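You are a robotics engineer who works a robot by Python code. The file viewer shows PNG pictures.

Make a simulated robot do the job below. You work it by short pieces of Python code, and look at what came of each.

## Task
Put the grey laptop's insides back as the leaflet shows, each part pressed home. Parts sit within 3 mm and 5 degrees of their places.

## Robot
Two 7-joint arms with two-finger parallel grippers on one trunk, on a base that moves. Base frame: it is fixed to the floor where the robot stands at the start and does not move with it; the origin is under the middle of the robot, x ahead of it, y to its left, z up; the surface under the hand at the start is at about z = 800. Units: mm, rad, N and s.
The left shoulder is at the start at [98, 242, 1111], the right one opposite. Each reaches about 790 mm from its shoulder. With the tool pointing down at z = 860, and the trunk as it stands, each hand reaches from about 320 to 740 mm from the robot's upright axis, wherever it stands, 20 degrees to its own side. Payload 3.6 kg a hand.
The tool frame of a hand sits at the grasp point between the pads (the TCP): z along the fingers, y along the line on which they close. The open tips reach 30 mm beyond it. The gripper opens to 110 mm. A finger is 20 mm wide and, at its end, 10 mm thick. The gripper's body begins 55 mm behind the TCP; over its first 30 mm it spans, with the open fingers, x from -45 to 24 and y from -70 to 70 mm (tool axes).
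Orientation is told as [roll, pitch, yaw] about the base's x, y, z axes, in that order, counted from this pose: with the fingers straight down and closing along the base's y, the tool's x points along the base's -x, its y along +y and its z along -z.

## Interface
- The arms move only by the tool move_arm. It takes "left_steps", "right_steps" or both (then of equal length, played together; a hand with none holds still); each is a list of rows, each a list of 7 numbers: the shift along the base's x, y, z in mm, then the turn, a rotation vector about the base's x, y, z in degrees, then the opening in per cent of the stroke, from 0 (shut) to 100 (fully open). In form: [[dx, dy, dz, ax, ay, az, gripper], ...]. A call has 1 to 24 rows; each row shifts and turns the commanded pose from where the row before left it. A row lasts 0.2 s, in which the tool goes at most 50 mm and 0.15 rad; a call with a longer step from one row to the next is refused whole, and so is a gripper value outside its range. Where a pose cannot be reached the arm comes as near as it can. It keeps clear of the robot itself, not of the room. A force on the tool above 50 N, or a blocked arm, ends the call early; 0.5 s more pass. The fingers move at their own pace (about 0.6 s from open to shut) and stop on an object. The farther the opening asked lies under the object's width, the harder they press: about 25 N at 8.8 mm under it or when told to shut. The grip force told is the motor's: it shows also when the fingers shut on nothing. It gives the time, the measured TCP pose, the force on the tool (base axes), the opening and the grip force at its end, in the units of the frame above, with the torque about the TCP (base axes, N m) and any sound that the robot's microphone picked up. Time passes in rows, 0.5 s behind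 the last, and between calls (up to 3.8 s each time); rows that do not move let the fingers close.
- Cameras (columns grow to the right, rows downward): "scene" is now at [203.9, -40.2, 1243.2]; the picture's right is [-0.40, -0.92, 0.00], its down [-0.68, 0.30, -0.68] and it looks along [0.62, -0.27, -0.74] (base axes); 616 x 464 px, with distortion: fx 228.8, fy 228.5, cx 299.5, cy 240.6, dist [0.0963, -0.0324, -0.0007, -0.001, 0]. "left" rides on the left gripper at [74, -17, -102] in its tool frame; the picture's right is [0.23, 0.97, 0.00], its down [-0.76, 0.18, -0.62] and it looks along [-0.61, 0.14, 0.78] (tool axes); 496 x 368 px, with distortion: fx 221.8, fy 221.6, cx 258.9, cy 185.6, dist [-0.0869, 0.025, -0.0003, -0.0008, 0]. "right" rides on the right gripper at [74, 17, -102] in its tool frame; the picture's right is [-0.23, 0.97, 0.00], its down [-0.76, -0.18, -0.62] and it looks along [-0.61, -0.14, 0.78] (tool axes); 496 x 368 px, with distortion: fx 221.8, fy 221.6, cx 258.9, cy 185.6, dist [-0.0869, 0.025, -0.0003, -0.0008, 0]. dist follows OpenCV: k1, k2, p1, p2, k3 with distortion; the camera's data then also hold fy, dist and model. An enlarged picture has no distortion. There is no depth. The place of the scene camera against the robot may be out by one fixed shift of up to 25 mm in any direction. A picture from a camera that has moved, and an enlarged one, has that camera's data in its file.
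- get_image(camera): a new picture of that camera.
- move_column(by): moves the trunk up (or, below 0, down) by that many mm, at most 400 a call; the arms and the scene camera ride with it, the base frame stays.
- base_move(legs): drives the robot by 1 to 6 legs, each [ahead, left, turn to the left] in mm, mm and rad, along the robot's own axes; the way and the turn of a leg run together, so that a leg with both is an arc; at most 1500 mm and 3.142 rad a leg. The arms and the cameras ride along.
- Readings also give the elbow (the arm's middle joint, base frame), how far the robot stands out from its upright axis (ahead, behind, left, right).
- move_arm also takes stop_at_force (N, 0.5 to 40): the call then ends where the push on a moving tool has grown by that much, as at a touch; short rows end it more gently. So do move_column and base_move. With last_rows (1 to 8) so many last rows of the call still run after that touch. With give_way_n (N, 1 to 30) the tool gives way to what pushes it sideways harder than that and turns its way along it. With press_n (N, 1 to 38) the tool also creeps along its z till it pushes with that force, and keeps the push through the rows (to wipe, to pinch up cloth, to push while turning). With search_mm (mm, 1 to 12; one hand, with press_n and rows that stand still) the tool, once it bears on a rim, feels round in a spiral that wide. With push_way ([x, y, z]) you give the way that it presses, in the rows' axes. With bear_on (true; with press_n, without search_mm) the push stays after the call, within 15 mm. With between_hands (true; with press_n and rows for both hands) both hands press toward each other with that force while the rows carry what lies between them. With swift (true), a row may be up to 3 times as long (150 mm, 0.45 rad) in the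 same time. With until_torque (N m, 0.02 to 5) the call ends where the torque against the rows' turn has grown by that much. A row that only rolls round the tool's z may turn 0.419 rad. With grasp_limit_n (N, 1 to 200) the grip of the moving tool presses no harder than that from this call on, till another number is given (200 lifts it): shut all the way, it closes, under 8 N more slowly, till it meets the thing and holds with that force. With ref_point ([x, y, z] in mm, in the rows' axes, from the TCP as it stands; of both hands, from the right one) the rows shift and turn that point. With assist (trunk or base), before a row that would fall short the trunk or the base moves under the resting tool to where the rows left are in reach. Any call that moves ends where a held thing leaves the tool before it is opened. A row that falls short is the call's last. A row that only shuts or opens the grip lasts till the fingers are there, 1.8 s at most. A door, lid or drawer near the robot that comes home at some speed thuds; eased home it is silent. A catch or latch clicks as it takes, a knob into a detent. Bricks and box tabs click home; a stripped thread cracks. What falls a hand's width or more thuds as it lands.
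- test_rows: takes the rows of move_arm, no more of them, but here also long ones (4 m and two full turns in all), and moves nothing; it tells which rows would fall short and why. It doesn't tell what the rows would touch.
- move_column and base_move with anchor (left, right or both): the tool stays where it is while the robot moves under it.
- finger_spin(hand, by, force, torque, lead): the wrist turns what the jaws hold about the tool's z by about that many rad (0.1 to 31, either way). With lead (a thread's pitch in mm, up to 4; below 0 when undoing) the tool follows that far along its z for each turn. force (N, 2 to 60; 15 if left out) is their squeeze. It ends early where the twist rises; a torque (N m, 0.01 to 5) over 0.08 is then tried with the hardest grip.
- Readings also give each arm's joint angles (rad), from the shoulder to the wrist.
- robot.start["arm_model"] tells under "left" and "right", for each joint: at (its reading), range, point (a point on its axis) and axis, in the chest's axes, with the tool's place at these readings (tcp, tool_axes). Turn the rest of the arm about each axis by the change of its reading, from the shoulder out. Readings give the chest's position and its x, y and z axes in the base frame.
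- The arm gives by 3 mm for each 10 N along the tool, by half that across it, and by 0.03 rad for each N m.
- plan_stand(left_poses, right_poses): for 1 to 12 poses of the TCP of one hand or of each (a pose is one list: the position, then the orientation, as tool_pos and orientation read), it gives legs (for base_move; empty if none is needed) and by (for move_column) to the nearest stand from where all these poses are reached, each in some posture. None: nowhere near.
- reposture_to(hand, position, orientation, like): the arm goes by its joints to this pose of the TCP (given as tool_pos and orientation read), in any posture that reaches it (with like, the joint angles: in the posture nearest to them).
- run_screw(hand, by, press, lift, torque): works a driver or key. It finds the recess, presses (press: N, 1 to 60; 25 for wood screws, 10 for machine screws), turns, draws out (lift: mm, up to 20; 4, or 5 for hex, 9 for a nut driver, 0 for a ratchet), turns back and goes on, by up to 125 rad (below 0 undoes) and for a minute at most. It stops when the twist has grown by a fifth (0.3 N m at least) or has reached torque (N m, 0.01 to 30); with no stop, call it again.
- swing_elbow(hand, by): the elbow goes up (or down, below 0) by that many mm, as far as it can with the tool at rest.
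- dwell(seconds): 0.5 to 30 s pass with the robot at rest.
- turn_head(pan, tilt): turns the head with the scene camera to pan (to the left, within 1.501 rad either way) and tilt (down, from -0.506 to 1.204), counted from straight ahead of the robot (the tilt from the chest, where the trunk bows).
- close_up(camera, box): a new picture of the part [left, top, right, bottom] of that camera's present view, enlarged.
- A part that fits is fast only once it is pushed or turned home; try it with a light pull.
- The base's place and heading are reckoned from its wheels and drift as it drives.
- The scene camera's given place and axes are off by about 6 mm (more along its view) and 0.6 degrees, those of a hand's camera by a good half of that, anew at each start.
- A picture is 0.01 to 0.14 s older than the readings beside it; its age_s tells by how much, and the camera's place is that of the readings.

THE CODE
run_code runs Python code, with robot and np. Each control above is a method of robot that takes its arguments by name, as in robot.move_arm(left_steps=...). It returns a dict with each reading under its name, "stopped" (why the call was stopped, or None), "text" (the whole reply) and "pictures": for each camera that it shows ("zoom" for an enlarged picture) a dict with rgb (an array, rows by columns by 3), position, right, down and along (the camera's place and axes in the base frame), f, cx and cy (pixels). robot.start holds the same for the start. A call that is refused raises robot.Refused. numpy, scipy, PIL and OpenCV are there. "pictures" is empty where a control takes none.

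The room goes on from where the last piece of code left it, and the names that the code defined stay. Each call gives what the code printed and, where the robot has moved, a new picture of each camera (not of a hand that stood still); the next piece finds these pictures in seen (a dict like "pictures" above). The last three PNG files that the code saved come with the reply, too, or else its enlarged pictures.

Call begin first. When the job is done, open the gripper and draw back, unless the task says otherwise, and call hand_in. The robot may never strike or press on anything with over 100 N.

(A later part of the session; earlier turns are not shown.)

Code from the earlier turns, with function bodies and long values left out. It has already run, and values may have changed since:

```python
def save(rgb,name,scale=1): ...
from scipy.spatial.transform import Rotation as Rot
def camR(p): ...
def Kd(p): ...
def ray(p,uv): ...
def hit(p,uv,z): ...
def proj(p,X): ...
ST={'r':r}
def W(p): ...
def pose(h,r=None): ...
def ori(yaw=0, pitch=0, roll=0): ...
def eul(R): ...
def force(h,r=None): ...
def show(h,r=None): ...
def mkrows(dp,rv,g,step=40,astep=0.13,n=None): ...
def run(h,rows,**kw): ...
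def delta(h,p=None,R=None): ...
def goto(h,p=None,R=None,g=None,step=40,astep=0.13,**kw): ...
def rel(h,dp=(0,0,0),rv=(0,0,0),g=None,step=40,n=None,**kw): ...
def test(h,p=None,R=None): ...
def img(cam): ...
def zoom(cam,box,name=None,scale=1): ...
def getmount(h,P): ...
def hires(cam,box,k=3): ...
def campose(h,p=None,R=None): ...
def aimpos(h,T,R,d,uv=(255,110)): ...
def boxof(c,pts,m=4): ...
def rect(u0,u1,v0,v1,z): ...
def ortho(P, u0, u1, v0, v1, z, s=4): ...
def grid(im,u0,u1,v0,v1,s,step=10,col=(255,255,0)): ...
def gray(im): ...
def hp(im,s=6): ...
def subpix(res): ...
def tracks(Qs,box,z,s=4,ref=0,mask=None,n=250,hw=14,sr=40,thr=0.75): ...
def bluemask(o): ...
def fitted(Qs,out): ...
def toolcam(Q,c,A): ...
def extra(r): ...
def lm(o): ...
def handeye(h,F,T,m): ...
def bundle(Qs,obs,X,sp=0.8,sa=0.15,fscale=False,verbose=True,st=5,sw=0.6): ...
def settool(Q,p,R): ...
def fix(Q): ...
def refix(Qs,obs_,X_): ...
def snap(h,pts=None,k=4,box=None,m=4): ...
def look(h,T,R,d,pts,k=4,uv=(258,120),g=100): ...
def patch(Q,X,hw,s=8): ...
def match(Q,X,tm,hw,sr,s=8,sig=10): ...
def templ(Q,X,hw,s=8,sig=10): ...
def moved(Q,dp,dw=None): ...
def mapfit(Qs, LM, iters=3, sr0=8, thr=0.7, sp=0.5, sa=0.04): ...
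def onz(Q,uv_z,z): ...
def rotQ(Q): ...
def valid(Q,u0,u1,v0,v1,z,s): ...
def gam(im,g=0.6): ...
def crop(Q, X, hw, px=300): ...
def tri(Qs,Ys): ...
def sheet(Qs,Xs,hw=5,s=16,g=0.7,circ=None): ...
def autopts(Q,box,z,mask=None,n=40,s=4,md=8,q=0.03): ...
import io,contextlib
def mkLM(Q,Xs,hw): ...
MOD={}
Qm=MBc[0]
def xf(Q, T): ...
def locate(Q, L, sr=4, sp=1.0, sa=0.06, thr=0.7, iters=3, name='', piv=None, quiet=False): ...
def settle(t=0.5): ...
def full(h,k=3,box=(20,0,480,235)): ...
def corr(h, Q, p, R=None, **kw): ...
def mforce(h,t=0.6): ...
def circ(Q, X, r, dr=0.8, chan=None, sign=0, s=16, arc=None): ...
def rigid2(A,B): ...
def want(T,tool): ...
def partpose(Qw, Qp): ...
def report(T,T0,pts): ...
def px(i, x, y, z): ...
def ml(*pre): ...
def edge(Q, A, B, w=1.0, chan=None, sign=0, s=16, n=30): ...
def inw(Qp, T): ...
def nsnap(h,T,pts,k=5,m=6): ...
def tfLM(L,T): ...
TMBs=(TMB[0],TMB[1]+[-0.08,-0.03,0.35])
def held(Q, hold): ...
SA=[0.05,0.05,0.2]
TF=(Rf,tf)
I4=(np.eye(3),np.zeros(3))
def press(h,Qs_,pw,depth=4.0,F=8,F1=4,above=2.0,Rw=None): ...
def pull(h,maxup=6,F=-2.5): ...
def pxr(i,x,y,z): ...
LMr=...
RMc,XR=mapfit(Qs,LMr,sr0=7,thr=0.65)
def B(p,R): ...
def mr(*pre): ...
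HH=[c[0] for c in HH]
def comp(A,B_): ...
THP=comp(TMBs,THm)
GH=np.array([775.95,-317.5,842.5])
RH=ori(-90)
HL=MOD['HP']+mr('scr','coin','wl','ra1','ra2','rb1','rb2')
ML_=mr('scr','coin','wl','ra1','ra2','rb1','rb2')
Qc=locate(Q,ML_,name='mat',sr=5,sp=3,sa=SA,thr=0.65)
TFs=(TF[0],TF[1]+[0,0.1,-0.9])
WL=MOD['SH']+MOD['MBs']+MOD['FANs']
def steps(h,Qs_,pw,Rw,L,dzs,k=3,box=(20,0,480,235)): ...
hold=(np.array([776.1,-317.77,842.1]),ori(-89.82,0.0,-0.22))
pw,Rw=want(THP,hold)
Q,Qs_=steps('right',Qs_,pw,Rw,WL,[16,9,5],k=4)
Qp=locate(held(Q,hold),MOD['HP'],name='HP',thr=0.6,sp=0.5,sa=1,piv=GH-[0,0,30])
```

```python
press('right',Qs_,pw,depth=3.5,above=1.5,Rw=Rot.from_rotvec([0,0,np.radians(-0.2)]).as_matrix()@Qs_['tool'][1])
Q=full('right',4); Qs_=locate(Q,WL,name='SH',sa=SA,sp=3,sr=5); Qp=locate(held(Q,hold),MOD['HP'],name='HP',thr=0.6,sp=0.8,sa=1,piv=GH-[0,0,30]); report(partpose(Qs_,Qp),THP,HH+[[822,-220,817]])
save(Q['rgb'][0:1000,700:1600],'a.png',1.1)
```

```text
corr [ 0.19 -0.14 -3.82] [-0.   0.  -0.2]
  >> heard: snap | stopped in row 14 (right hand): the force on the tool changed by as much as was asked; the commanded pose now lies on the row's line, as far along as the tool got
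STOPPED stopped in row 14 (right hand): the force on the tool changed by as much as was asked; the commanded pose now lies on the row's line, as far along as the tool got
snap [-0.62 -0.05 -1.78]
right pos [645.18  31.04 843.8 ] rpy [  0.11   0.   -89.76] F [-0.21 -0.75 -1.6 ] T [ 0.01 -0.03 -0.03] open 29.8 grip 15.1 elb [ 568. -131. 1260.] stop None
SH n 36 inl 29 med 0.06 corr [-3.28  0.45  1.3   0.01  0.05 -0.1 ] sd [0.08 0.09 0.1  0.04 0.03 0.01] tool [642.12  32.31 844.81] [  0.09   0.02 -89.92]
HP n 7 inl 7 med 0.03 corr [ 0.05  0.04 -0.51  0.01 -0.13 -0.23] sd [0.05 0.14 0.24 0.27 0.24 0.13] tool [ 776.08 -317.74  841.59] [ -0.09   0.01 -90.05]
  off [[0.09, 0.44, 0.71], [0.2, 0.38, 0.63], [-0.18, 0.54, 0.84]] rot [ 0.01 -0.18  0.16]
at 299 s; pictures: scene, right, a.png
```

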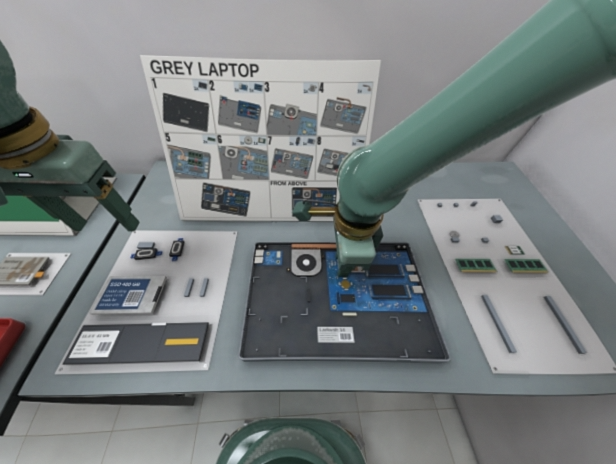

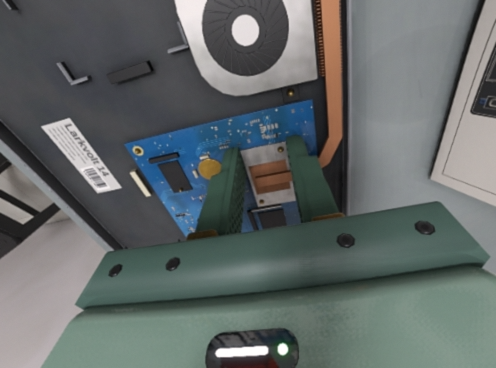

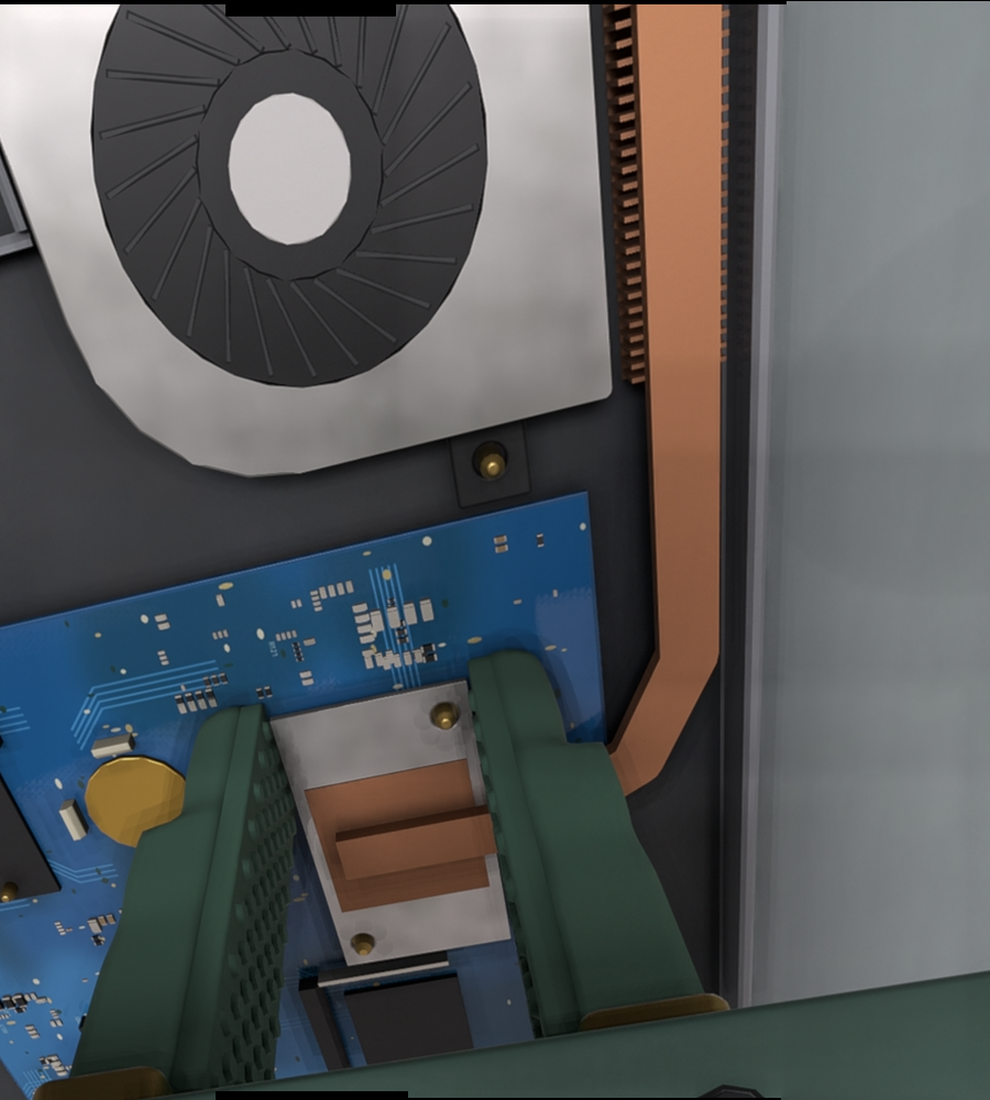

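```python
rel('right',[0,0,0.6],n=3); print('pull',mforce('right'),ST['r']['right_opening'])
rel('right',g=30.3,n=4); show('right')
rel('right',[0,0,45],step=8); settle()
Qa=full('right',4); Qa=locate(Qa,WL,name='SH',sa=SA,sp=3,sr=5)
save(ortho(Qa,545,705,-60,150,817,5),'c.png')
goto('right',[640,-200,910],ori(-45),g=100)
RV=[look('right',(660,-283,808),ori(0,14),190,rect(630,745,-375,-195,808),k=5), look('right',(660,-283,808),ori(0,-25),190,rect(630,745,-375,-195,808),k=5)]
RVc=[locate(Q,mr('coin','wl','ra','rb','blk'),sr=5,sp=3,sa=SA,name='mat') for Q in RV]
save(grid(ortho(RVc[0],630,750,-372,-196,809.3,7),630,750,-372,-196,7,10),'a.png')
save(crop(RVc[1],[670,-283,806],95,1300)[350:950],'b.png')
```

```text
pull [ 1.02 -0.18 -1.61] 29.8
right pos [645.08  31.76 844.8 ] rpy [  0.11  -0.06 -89.76] F [-0.54  0.96 -0.3 ] T [ 0.03 -0.02  0.03] open 33.5 grip 0.1 elb [ 568. -131. 1260.] stop None
SH n 44 inl 37 med 0.07 corr [-2.92  0.47  0.35 -0.02  0.03 -0.16] sd [0.09 0.09 0.09 0.03 0.03 0.01] tool [641.99  32.08 890.09] [  0.09   0.   -89.95]
mat n 17 inl 17 med 0.03 corr [-1.93  0.84  0.   -0.01 -0.02  0.13] sd [0.14 0.15 0.07 0.04 0.04 0.02] tool [ 681.18 -282.39  878.47] [-0.01 14.16  0.11]
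mat n 11 inl 11 med 0.04 corr [-1.48  1.   -0.16  0.01 -0.01  0.1 ] sd [0.1  0.17 0.13 0.03 0.04 0.04] tool [ 633.57 -284.15  877.25] [  0.14 -25.02  -0.14]
at 309 s; pictures: scene, right, c.png, a.png, b.png
```

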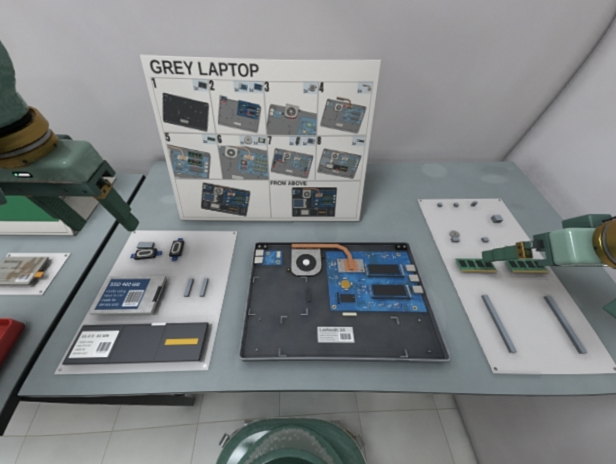

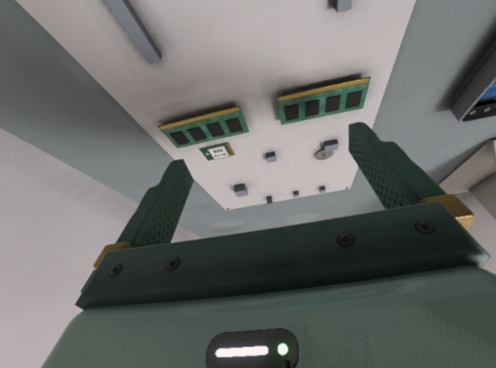

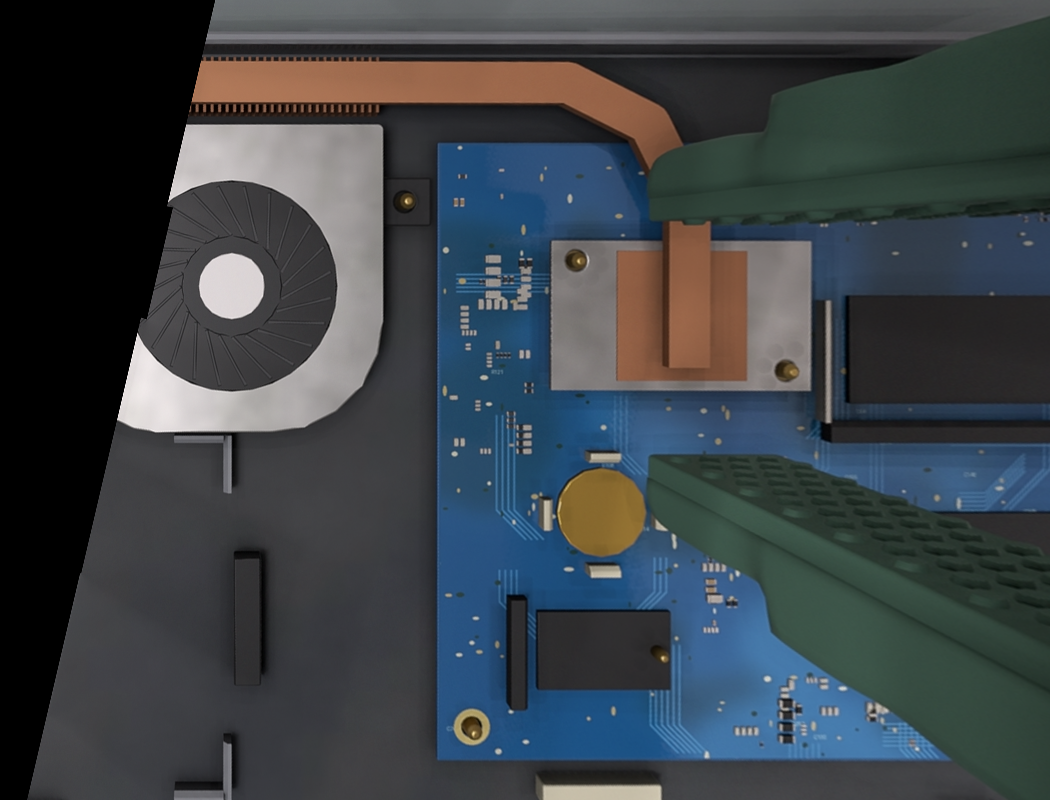

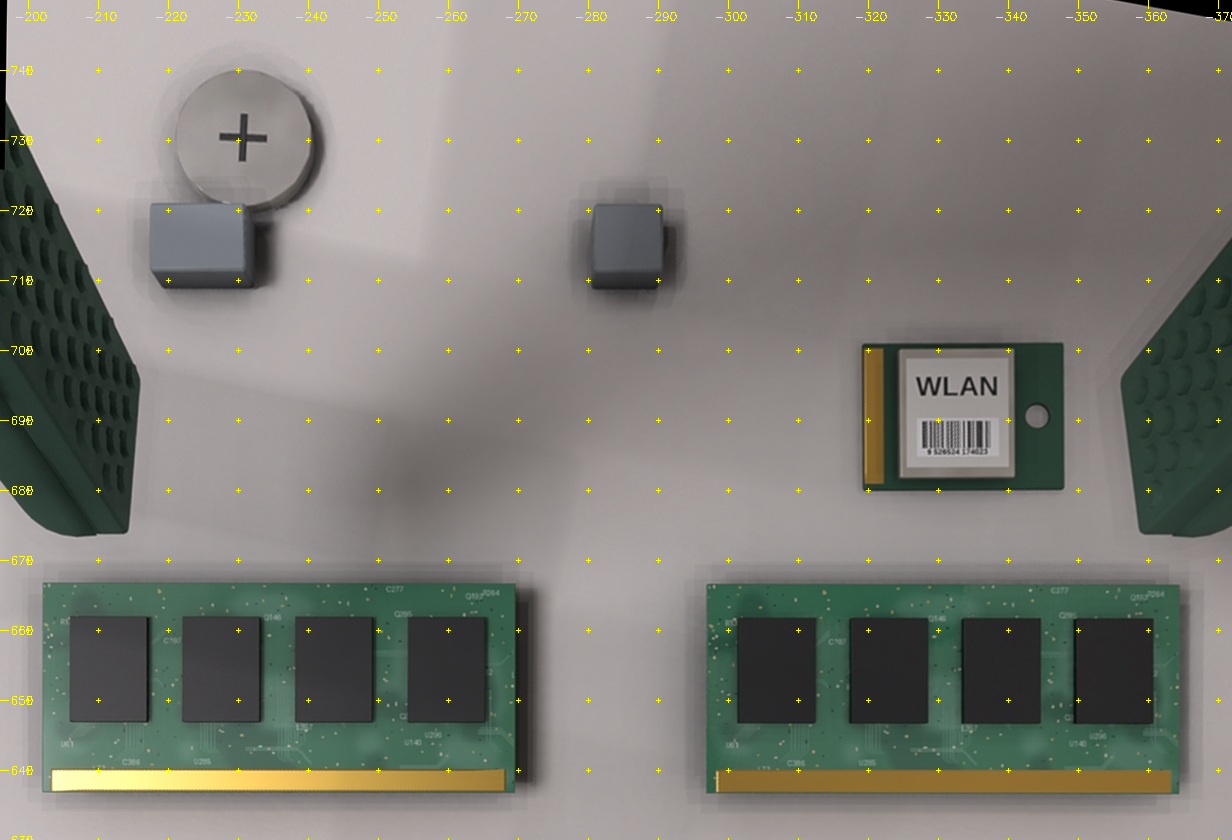

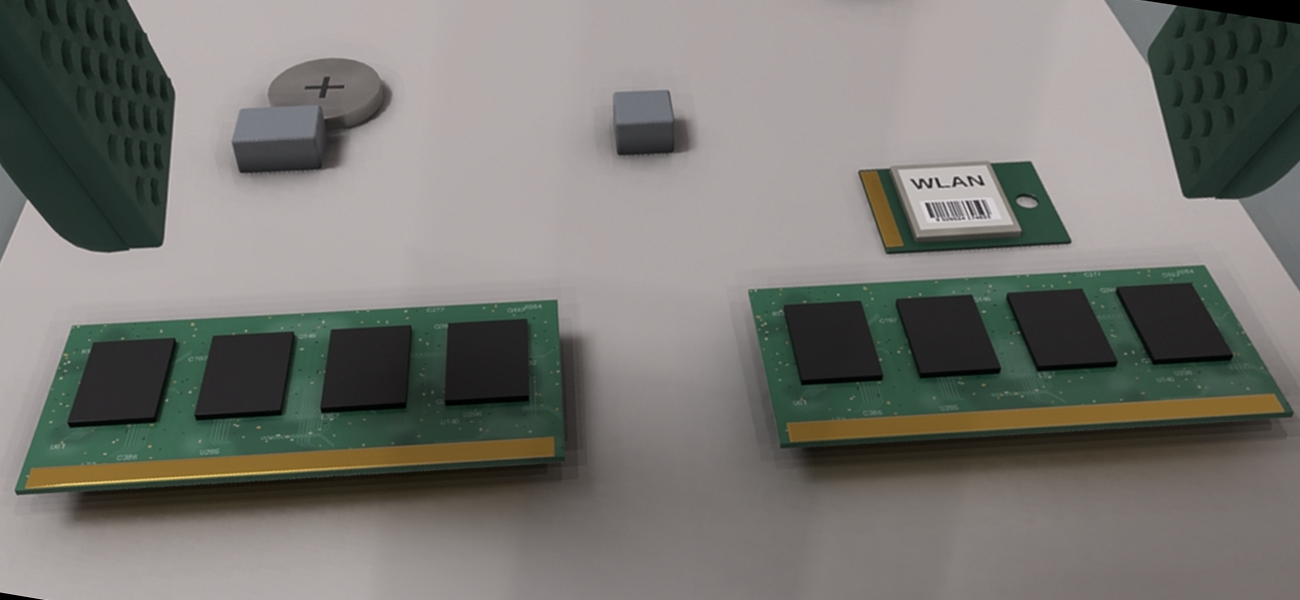

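```python
Q0=RVc[0]; Qs=[RVc[0],RVc[1],RMc[0],RMc[3],RMc[4],RMc[5]]
LMa={}
for nm,dv in (('A',0),('B',-94.9)):
    for i,(u_,v_) in enumerate([(664.5,-251.5),(664.5,-264),(664.3,-210),(664.3,-230),(643.3,-206.5),(643.3,-214.5),(643.3,-225),(643.3,-234),(643.8,-256),(643.5,-244),(643.5,-264)]): LMa[nm+'%d'%i]=[[u_,v_+dv,809.3],0,2]
    for i,v_ in enumerate((-211.5,-227.6,-243.8,-259.8)): LMa[nm+'c%d'%i]=[[654.5,v_+dv,810.4],0,8.5]
for k in ('coin','wl1','wl2','wlh'): LMa[k]=[XR[k],0,LMr[k][2]]
with contextlib.redirect_stdout(io.StringIO()) as f_: RQ,XA=mapfit(Qs,LMa,sr0=1.5,thr=0.7,sp=0.15,sa=0.03)
print({k:round(float(v[2]),2) for k,v in XA.items()})
zr=np.median([v[2] for k,v in XA.items() if k[0] in 'AB' and k[1]!='c']); print(zr)
Q0=RQ[0]; GRN=[-1,1,0]
for nm,dv in (('A',0),('B',-94.9)):
    print(nm,'back',edge(Q0,[666.6,-205+dv,zr],[666.6,-266+dv,zr]),'\n front',edge(Q0,[636.8,-205+dv,zr],[636.8,-266+dv,zr],w=0.6,chan=[0,0,1]),'\n left',edge(Q0,[642,-202+dv,zr],[665,-202+dv,zr]),'\n right',edge(Q0,[642,-269.6+dv,zr],[665,-269.6+dv,zr],chan=GRN))
save(grid(ortho(Qm,495,580,-352,-268,813.4,12),495,580,-352,-268,12,10),'a.png')
save(grid(ortho(Qm,485,548,-250,-203,813.4,16),485,548,-250,-203,16,10),'b.png')
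```

```text
{'A0': 810.21, 'A1': 810.22, 'A2': 810.4, 'A3': 810.33, 'A4': 810.32, 'A5': 810.37, 'A6': 810.33, 'A7': 810.28, 'A8': 810.27, 'A9': 810.3, 'A10': 810.23, 'Ac0': 810.43, 'Ac1': 810.46, 'Ac2': 810.44, 'Ac3': 810.43, 'B0': 810.02, 'B1': 810.05, 'B2': 810.2, 'B3': 810.16, 'B4': 810.2, 'B5': 810.18, 'B6': 810.15, 'B7': 810.16, 'B8': 810.13, 'B9': 810.16, 'B10': 810.09, 'Bc0': 810.3, 'Bc1': 810.33, 'Bc2': 810.28, 'Bc3': 810.25, 'coin': 805.42, 'wl1': 804.56, 'wl2': 804.57, 'wlh': 802.51}
810.2039464322219
A back (array([ 666.7, -205. ,  810.2]), array([ 666.59, -266.  ,  810.2 ]), 0.02) 
 front (array([ 637.33, -205.  ,  810.2 ]), array([ 636.68, -266.  ,  810.2 ]), 0.07) 
 left (array([ 642.  , -202.24,  810.2 ]), array([ 665.  , -202.36,  810.2 ]), 0.01) 
 right (array([ 642.  , -269.55,  810.2 ]), array([ 665.  , -269.55,  810.2 ]), 0.01)
B back (array([ 666.52, -299.9 ,  810.2 ]), array([ 666.42, -360.9 ,  810.2 ]), 0.01) 
 front (array([ 636.71, -299.9 ,  810.2 ]), array([ 636.57, -360.9 ,  810.2 ]), 0.01) 
 left (array([ 642.  , -296.71,  810.2 ]), array([ 665.  , -296.73,  810.2 ]), 0.02) 
 right (array([ 642.  , -363.95,  810.2 ]), array([ 665.  , -363.96,  810.2 ]), 0.02)
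at 309 s; pictures: a.png, b.png
```

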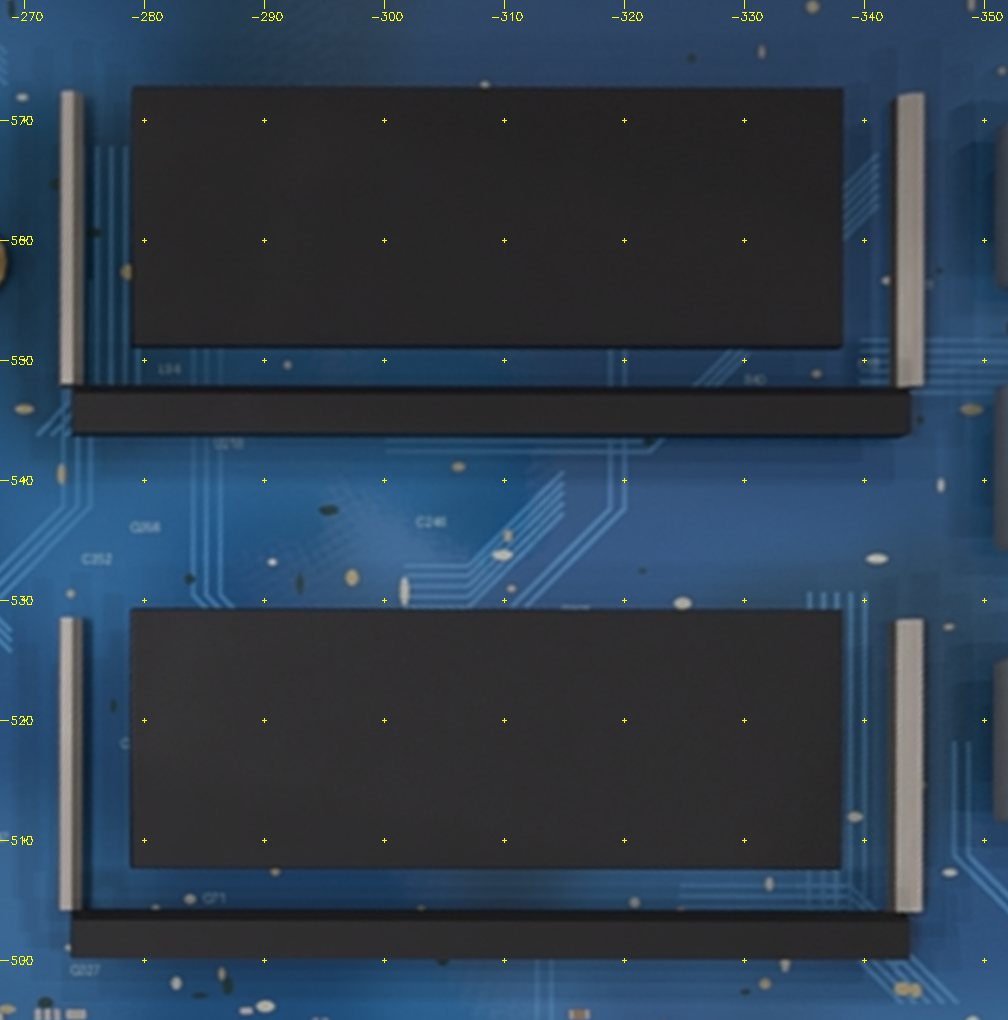

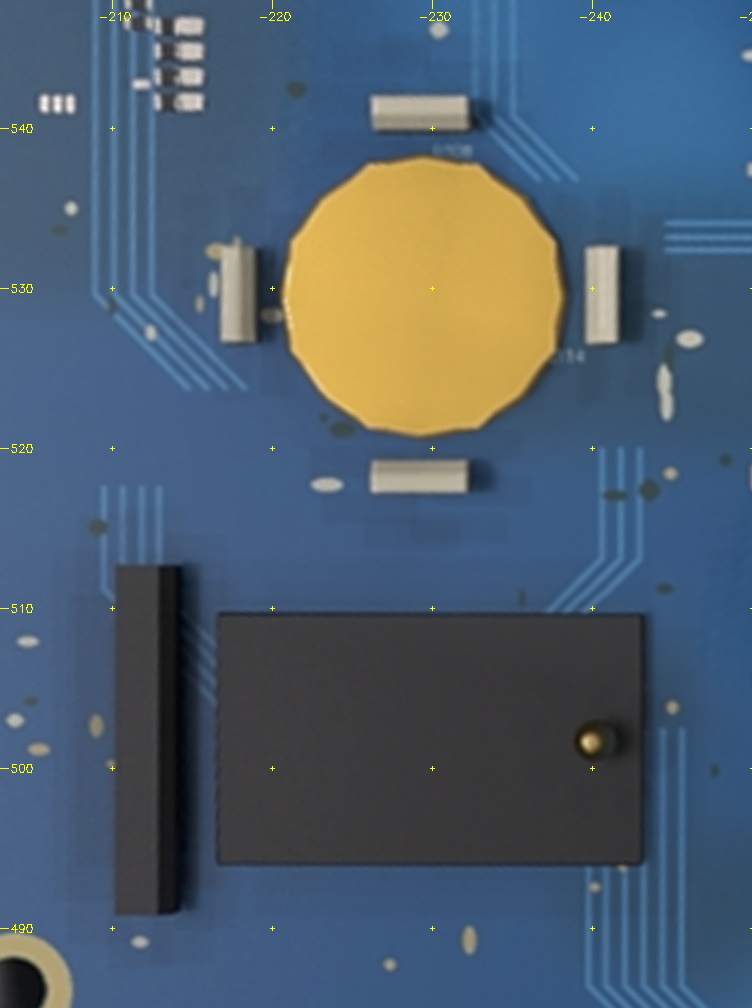

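```python
def Trig(c0,a0,c1,a1=0):
    R=Rot.from_rotvec([0,0,np.radians(a1-a0)]).as_matrix(); return R,np.array(c1,float)-R@np.array(c0,float)
for nm,dv in (('A',0),('B',-94.9)):
    MOD['R'+nm]=sum([mkLM(RQ[0],[XA[k]],2.0) for k in XA if k[0]==nm and k[1]!='c'],[])+mkLM(RQ[0],[[u_,v_+dv,810.25] for u_,v_ in ((666,-203),(666,-269),(640,-203.3),(640,-268.2),(652,-203.8),(652,-267.6),(658,-219.6),(650,-251.7),(652,-235.6))],2.0)
CA=np.array([651.68,-235.93,810.3]); CB=np.array([651.53,-330.34,810.15])
TRA=comp(TMBs,Trig(CA,-0.15,[563.5,-308.9,812.5])); TRB=comp(TMBs,Trig(CB,-0.1,[519.65,-308.9,812.5]))
def approach(h,G,RG,L,g,zs=(16,4),off=(2.3,-1,0),k=4,thr=0.65):
    goto(h,np.array(G)+off+[0,0,50],RG,g=g); goto(h,np.array(G)+off+[0,0,zs[0]],RG,step=10); settle()
    Q=full(h,k); Qc=locate(Q,L,name='at',sr=5,sp=3,sa=SA,thr=thr)
    for dz in zs[1:]:
        assert np.linalg.norm(Qc['tool'][0][:2]-G[:2])<4
        corr(h,Qc,np.array(G)+[0,0,dz],RG,step=3 if dz>2 else 0.8,stop_at_force=3); settle()
        Q=full(h,k); Qc=locate(Q,L,name='at',sr=5,sp=3,sa=SA,thr=thr)
    return Q,Qc
GA=CA+[0,0,29.0]; RA=ori(-90.15)
Q,Qc=approach('right',GA,RA,MOD['RA'],33,zs=(16,4))
save(Q['rgb'],'a.png',0.75)
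```

```text
at n 15 inl 15 med 0.03 corr [-1.13  0.2   0.54  0.    0.    0.05] sd [0.14 0.12 0.18 0.05 0.05 0.05] tool [ 653.13 -236.12  856.28] [  0.17  -0.13 -89.78]
corr [ -1.45   0.19 -12.98] [ 0.13  0.17 -0.37]
at n 15 inl 14 med 0.04 corr [-1.36 -0.26  0.56  0.    0.    0.04] sd [0.14 0.12 0.17 0.05 0.05 0.05] tool [ 652.31 -235.74  843.42] [  0.02   0.23 -90.11]
at 316 s; pictures: scene, right, a.png
```

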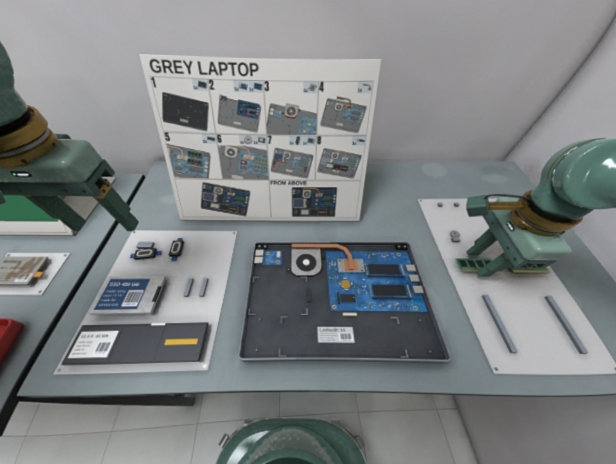

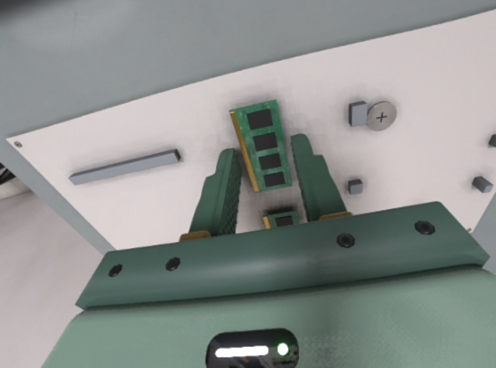

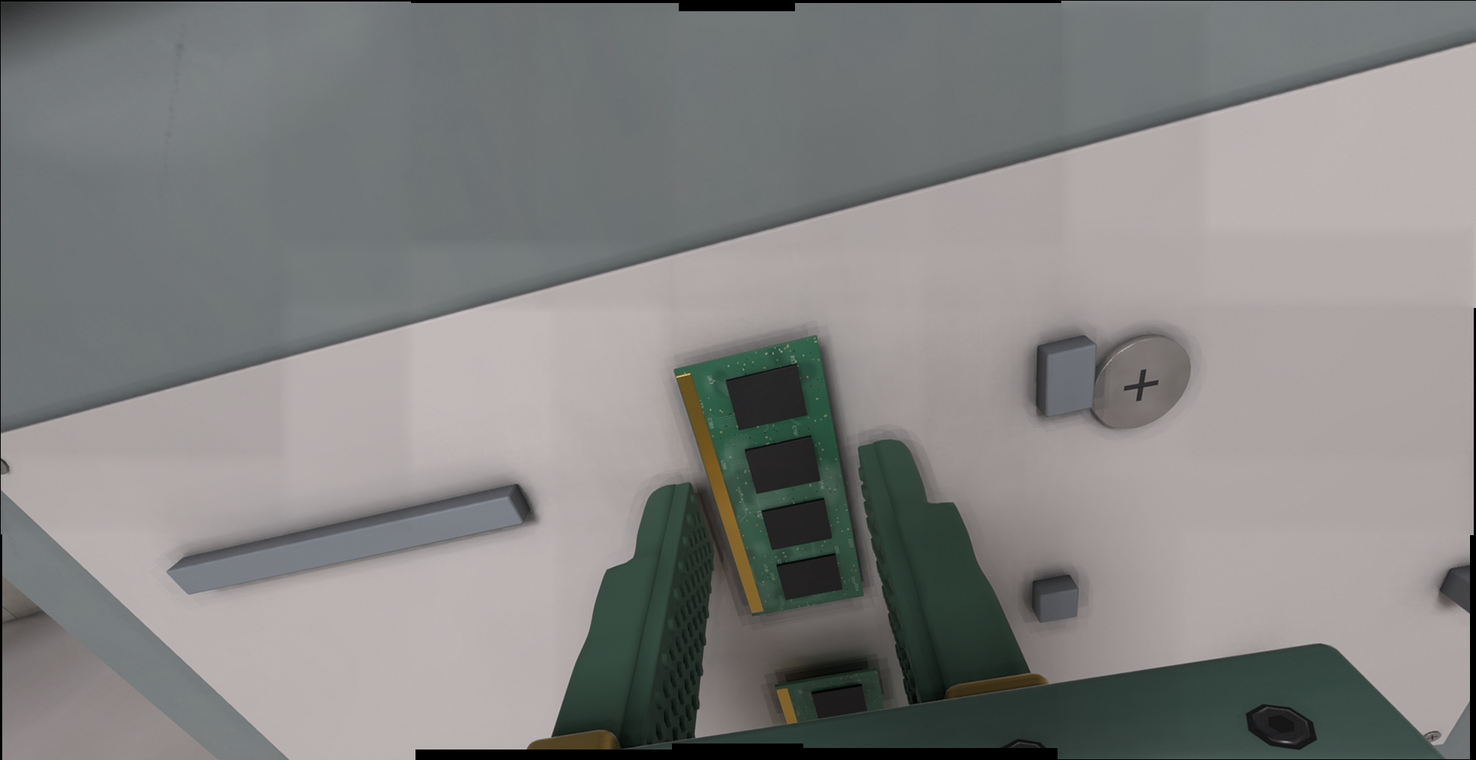

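```python
def fine(h,Qc,G,RG,L,pts,T=None,tol=(0.6,0.25),n=4,k=5,thr=0.65):
    # small corrections until the tool is at G (part frame)
    T=T or I4
    for i in range(n):
        e=Qc['tool'][0]-G
        if np.linalg.norm(e[:2])<tol[0] and abs(e[2])<tol[1]: break
        pg,Rg=want(T,(G,RG)); r=corr(h,inw(Qc,T),pg,Rg if i==0 else None,step=0.8,stop_at_force=3); settle()
        Q=nsnap(h,T,pts,k=k); Qc=locate(xf(Q,T),L,name='at',sr=5,sp=3,sa=SA,thr=thr)
    return Qc
def grab(h,Qc,L,pts,G,F=12,T=None,k=5,up=4):
    T=T or I4
    r=rel(h,g=0,n=8,grasp_limit_n=F); print(mforce(h)); show(h)
    Q=nsnap(h,T,pts,k=k); Qp=locate(xf(Q,T),L,name='closed',sr=5,sp=3,sa=[0.1,0.1,1],thr=0.6,piv=G-[0,0,30]); hold=Qp['tool']
    r=rel(h,[0,0,up],n=6); print(mforce(h,1.0)); show(h)
    Q=nsnap(h,T,np.array(pts)+[0,0,up],k=k); Qp=locate(held(Q,hold),L,name='lifted',thr=0.6,sp=0.5,sa=0.5,sr=5,piv=G-[0,0,30])
    return Q,Qp,hold
PA=rect(635,668,-271,-200,810.3)
Qc=fine('right',Qc,GA-[0,0,0.1],RA,MOD['RA'],PA)
assert abs(Qc['tool'][0][2]-(GA[2]-0.2))<0.45
Q,Qp,hold=grab('right',Qc,MOD['RA'],PA,GA)
save(Q['rgb'],'a.png',1.3)
```

```text
corr [-0.63 -0.19 -4.22] [-0.23  0.02 -0.04]
at n 13 inl 12 med 0.05 corr [-1.98  0.11 -0.31  0.    0.    0.07] sd [0.14 0.12 0.18 0.05 0.05 0.06] tool [ 651.4  -235.67  839.58] [  0.05   0.27 -90.09]
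corr [ 0.28 -0.26 -0.38] [0. 0. 0.]
at n 14 inl 13 med 0.05 corr [-1.1  -0.21  0.55  0.    0.    0.03] sd [0.14 0.12 0.18 0.05 0.05 0.05] tool [ 651.83 -236.71  839.05] [  0.06   0.26 -90.1 ]
corr [-0.15  0.78  0.15] [0. 0. 0.]
at n 13 inl 12 med 0.05 corr [-2.24 -0.18  0.38 -0.    0.01  0.08] sd [0.14 0.12 0.18 0.05 0.05 0.06] tool [ 651.68 -235.67  839.02] [  0.13   0.22 -90.08]
[ 0.6  -0.01  1.4 ]
right pos [ 653.44 -235.72  839.3 ] rpy [ -0.11   0.23 -90.1 ] F [ 0.72 -0.88  1.4 ] T [ 0.01 -0.03  0.02] open 29.5 grip 12.4 elb [ 426. -388. 1124.] stop None
closed n 14 inl 13 med 0.07 corr [-2.05 -0.35  0.18 -0.    0.05  0.11] sd [0.03 0.1  0.17 0.09 0.09 0.06] tool [ 651.77 -235.77  839.14] [ -0.1    0.22 -90.06]
[ 0.09  0.07 -0.01]
right pos [ 652.38 -237.29  842.9 ] rpy [ -0.11   0.23 -90.1 ] F [-0.04 -0.89  0.1 ] T [ 0.02 -0.    0.01] open 29.5 grip 11.9 elb [ 422. -389. 1125.] stop None
lifted n 15 inl 14 med 0.03 corr [ 0.01  0.01  0.03 -0.01  0.42 -0.  ] sd [0.03 0.12 0.22 0.2  0.22 0.07] tool [ 652.   -235.75  839.16] [ -0.51   0.21 -90.06]
at 325 s; pictures: scene, right, a.png
```

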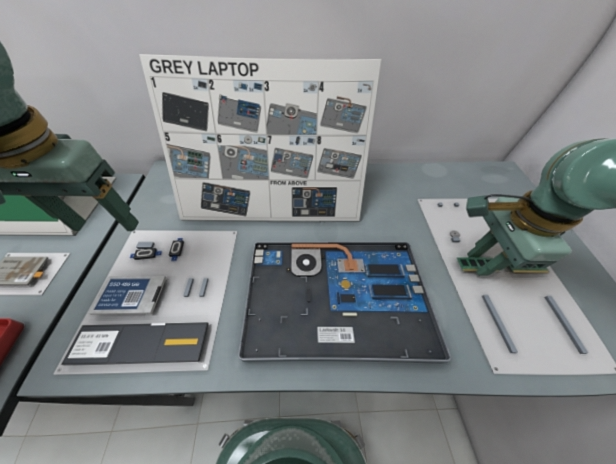

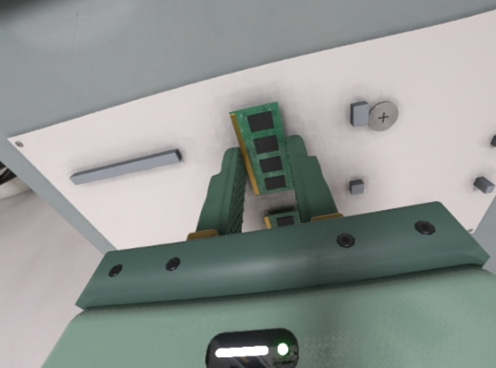

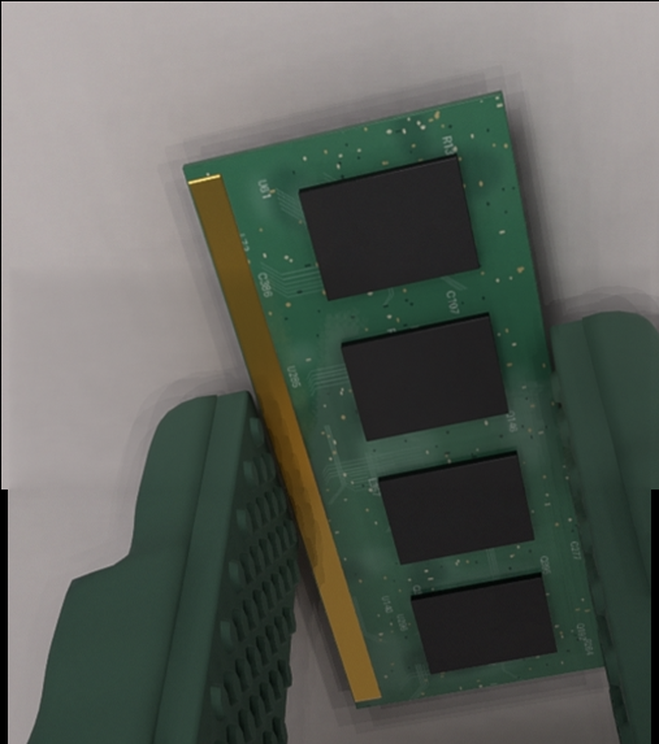

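```python
hold=(np.array([651.9,-235.76,839.15]),ori(-90.06,0.21,-0.3))
pw,Rw=want(TRA,hold); print(pw,eul(Rw))
def carry(h,pw,Rw,L,z=872,up=26,off=(2.6,-0.3),k=3):
    rel(h,[0,0,up],step=8); goto(h,[pw[0]+off[0],pw[1]+off[1],z],Rw,step=20); settle(); show(h)
    Q=full(h,k); return Q,locate(Q,L,name='SH',sa=SA,sp=3,sr=5)
Q,Qs_=carry('right',pw,Rw,MOD['MBs'])
Q,Qs_=steps('right',Qs_,pw,Rw,MOD['MBs'],[10,4.5,3.5],k=4)
Qp=locate(held(Q,hold),MOD['RA'],name='RA',thr=0.6,sp=0.3,sa=0.4,piv=GA-[0,0,30])
CN=lambda c:[c+[-15,33.8,0],c+[-15,-33.8,0]]
report(partpose(Qs_,Qp),TRA,CN(CA))
save(Q['rgb'][300:950,650:1350],'a.png',1.5)
```

```text
[636.28 -50.45 845.3 ] [ -0.3    0.21 -89.84]
right pos [638.59 -51.17 871.8 ] rpy [ -0.11   0.23 -90.1 ] F [-0.14  0.81 -0.7 ] T [ 0.01  0.02 -0.02] open 29.5 grip 11.8 elb [ 535. -242. 1258.] stop None
SH n 36 inl 34 med 0.09 corr [-4.04  0.13  1.66 -0.   -0.03 -0.11] sd [0.12 0.12 0.07 0.04 0.04 0.02] tool [634.01 -50.15 873.82] [ -0.04   0.3  -90.29]
corr [  2.27  -0.3  -18.52] [-0.09  0.26  0.45]
SH n 33 inl 31 med 0.10 corr [-3.7   0.79  0.71  0.   -0.01 -0.03] sd [0.11 0.1  0.07 0.04 0.04 0.02] tool [636.64 -50.53 855.4 ] [ -0.17   0.18 -89.83]
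   err [ 0.36 -0.08 10.1 ]
corr [-0.36  0.08 -5.6 ] [ 0.03  0.13 -0.  ]
SH n 30 inl 26 med 0.09 corr [-3.97  0.74  0.92  0.02 -0.01 -0.07] sd [0.11 0.1  0.08 0.04 0.04 0.02] tool [636.94 -49.93 849.99] [ -0.69   0.26 -89.83]
   err [0.66 0.52 4.69]
corr [-0.66 -0.52 -1.19] [-0.05 -0.39 -0.01]
SH n 30 inl 27 med 0.09 corr [-2.75  0.19  0.81  0.02 -0.01 -0.05] sd [0.11 0.1  0.07 0.04 0.04 0.02] tool [636.91 -50.39 849.13] [ -0.24   0.28 -89.8 ]
   err [0.63 0.06 3.83]
RA n 14 inl 13 med 0.05 corr [ 0.   -0.04  0.05  0.05  0.22 -0.01] sd [0.03 0.11 0.19 0.18 0.25 0.08] tool [ 652.02 -235.82  839.2 ] [ -0.52   0.26 -90.07]
  off [[0.62, 0.12, 3.72], [0.67, 0.12, 3.7]] rot [ 0.02 -0.28  0.05]
at 335 s; pictures: scene, right, a.png
```

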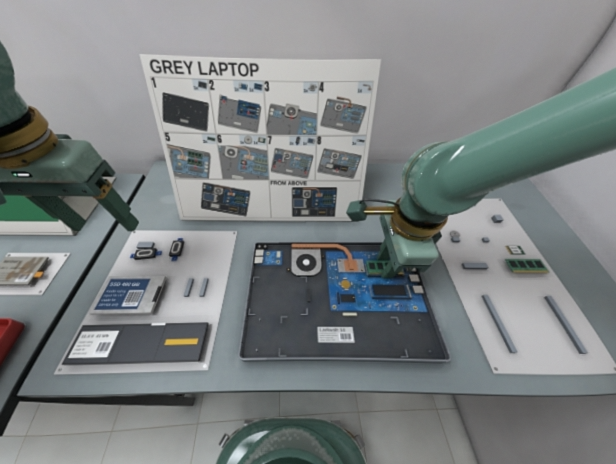

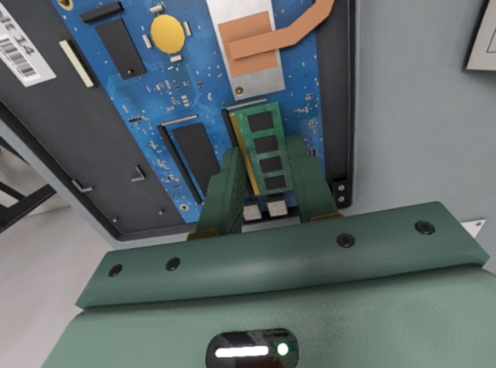

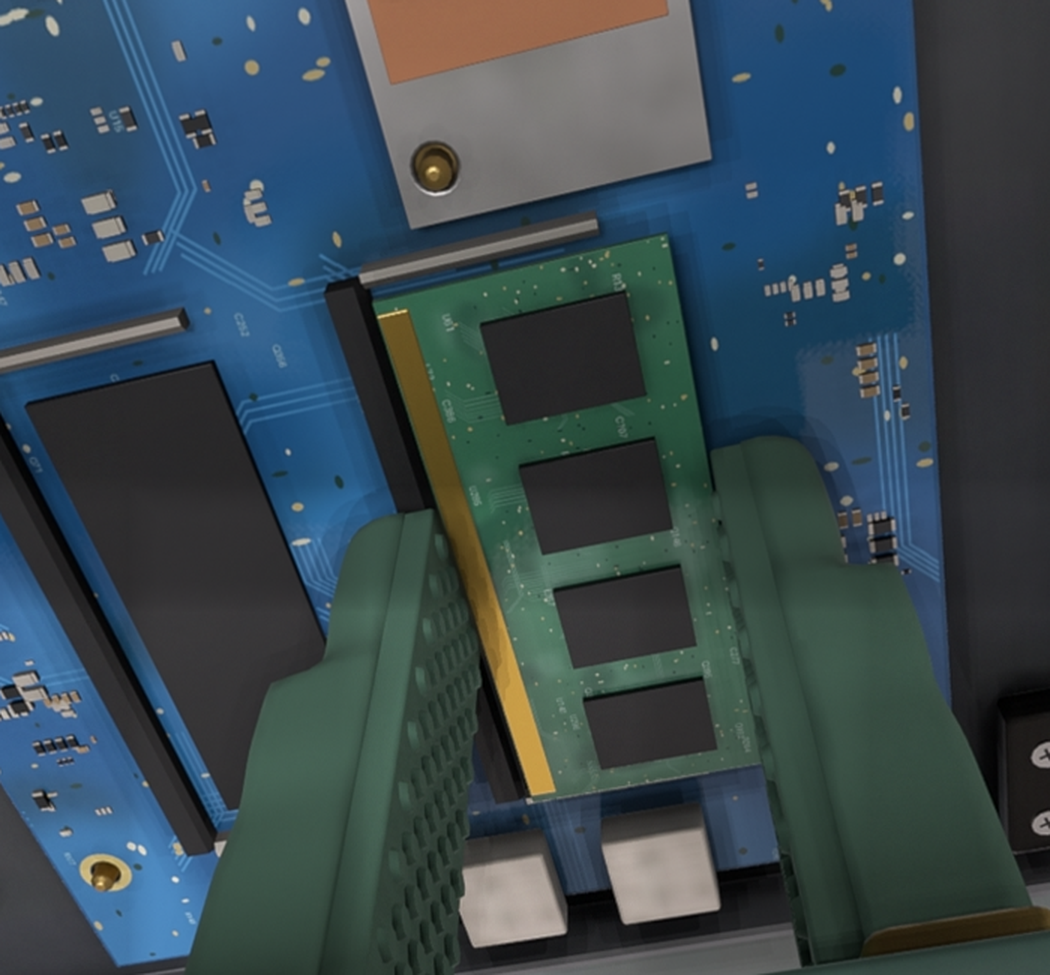

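```python
def inhand(h,hold,L,T,pts,WL_,k=4,G=None,sp=0.4,sa=0.4):
    Q=full(h,k); Qs_=locate(Q,WL_,name='SH',sa=SA,sp=3,sr=5)
    Qp=locate(held(Q,hold),L,name='part',thr=0.6,sp=sp,sa=sa,piv=hold[0]-[0,0,30]); Tp=partpose(Qs_,Qp); report(Tp,T,pts); return Q,Qs_,Qp,Tp
corr('right',Qs_,pw+[-0.1,0,3.0],None,n=3); settle()
Q,Qs_,Qp,Tp=inhand('right',hold,MOD['RA'],TRA,CN(CA),MOD['MBs'])
corr('right',Qs_,pw+[0,0,-1],None,step=0.25,stop_at_force=2); print(mforce('right')); show('right')
Q,Qs_,Qp,Tp=inhand('right',hold,MOD['RA'],TRA,CN(CA),MOD['MBs'])
save(Q['rgb'][300:950,650:1350],'a.png',1.5)
```

```text
corr [-0.73 -0.06 -0.83] [0. 0. 0.]
SH n 31 inl 28 med 0.09 corr [-3.07 -0.01  0.58  0.03 -0.03 -0.11] sd [0.11 0.1  0.07 0.04 0.04 0.02] tool [635.83 -50.35 848.  ] [ -0.25   0.25 -89.81]
part n 12 inl 12 med 0.03 corr [ 0.01 -0.04  0.06 -0.04  0.23  0.01] sd [0.03 0.12 0.21 0.19 0.24 0.07] tool [ 652.03 -235.78  839.21] [ -0.53   0.17 -90.05]
  off [[-0.45, 0.16, 2.61], [-0.43, 0.16, 2.51]] rot [ 0.09 -0.27  0.02]
corr [ 0.45 -0.1  -3.7 ] [0. 0. 0.]
  >> stopped in row 9 (right hand): the force on the tool changed by as much as was asked; the commanded pose now lies on the row's line, as far along as the tool got
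STOPPED stopped in row 9 (right hand): the force on the tool changed by as much as was asked; the commanded pose now lies on the row's line, as far along as the tool got
[-0.1   0.01  0.49]
right pos [638.89 -50.6  848.2 ] rpy [ -0.29   0.23 -89.7 ] F [-0.36  1.05 -0.8 ] T [ 0.01  0.01 -0.02] open 29.5 grip 12.7 elb [ 547. -232. 1246.] stop None
SH n 32 inl 29 med 0.09 corr [-3.    0.01  0.57  0.03 -0.02 -0.11] sd [0.11 0.1  0.07 0.04 0.04 0.02] tool [635.25 -50.12 847.98] [ -0.26   0.25 -89.81]
part n 13 inl 12 med 0.03 corr [ 0.01 -0.05  0.05 -0.04  0.23  0.01] sd [0.03 0.12 0.21 0.19 0.24 0.07] tool [ 652.03 -235.79  839.2 ] [ -0.53   0.17 -90.05]
  off [[-1.03, 0.4, 2.61], [-1.01, 0.4, 2.51]] rot [ 0.08 -0.27  0.02]
at 340 s; pictures: scene, a.png
```

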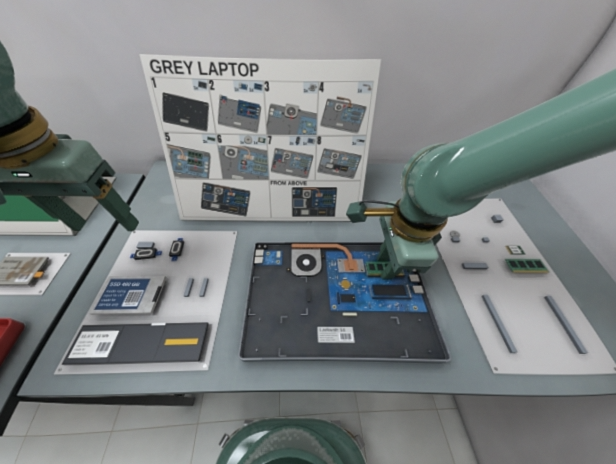

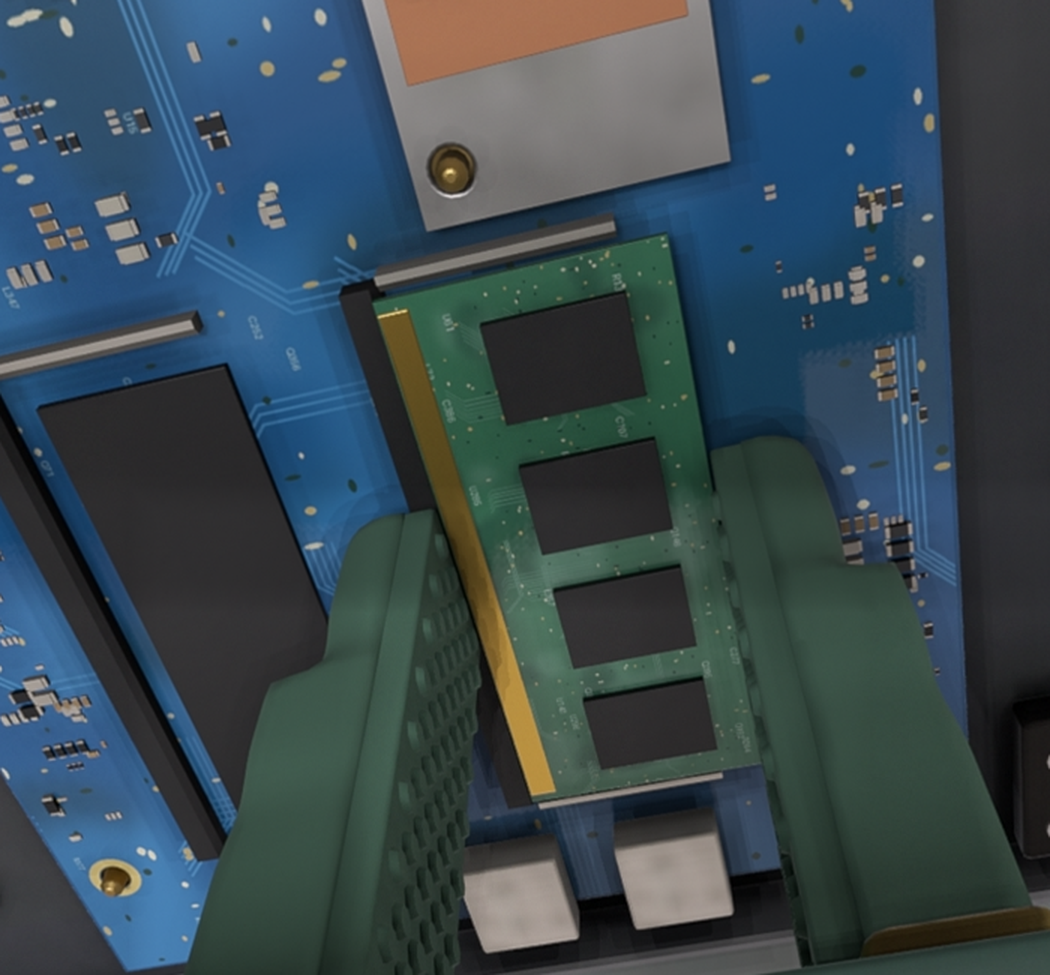

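```python
def nudge(h,hold,L,T,pts,WL_,aim,tol=(0.25,0.2,0.35),n=8,k=3,gain=0.8):
    # bring the held part's mean offset from its seat to aim
    for i in range(n):
        with contextlib.redirect_stdout(io.StringIO()): Q,Qs_,Qp,Tp=inhand(h,hold,L,T,pts,WL_,k=k)
        e=np.mean([Tp[0]@p+Tp[1]-(T[0]@p+T[1]) for p in np.array(pts,float)],0); ro=np.degrees(Rot.from_matrix(Tp[0]@T[0].T).as_rotvec())
        print(' off',e,'rot',ro,'F',force(h))
        d=np.array(aim)-e
        if (np.abs(d)<tol).all() or i==n-1: break
        d=np.where(np.abs(d)<np.array(tol)*0.5,0,d)*gain
        rel(h,d,n=2); settle()
    return Q,Qs_,Qp,Tp
rel('right',[0.6,-0.2,0.4],n=2); settle()
Q,Qs_,Qp,Tp=nudge('right',hold,MOD['RA'],TRA,CN(CA),MOD['MBs'],[0.2,0,2.65],k=4)
save(Q['rgb'][300:950,650:1350],'a.png',1.5)
```

```text
off [-0.49 -0.62  3.03] rot [ 0.05 -0.27  0.01] F [ 0.2   0.53 -0.8 ]
 off [-0.01  0.51  2.48] rot [ 0.12 -0.29  0.02] F [0.67 0.96 0.2 ]
 off [-0.01  0.47  2.51] rot [ 0.13 -0.3   0.01] F [ 0.39 -0.38 -0.5 ]
 off [ 0.44 -0.52  2.12] rot [ 0.05 -0.27  0.01] F [ 0.64 -0.7  -0.4 ]
 off [-0.07 -0.46  2.58] rot [ 0.06 -0.3   0.01] F [0.01 0.22 0.  ]
 off [0.4  0.58 3.  ] rot [ 0.09 -0.29  0.02] F [ 0.61 -0.39  0.  ]
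 off [-0.09 -0.4   2.46] rot [ 0.07 -0.26 -0.01] F [-1.   -0.45  0.3 ]
 off [ 0.44 -0.32  2.94] rot [ 0.03 -0.24 -0.  ] F [ 0.48 -0.33 -0.3 ]
at 348 s; pictures: scene, a.png
```

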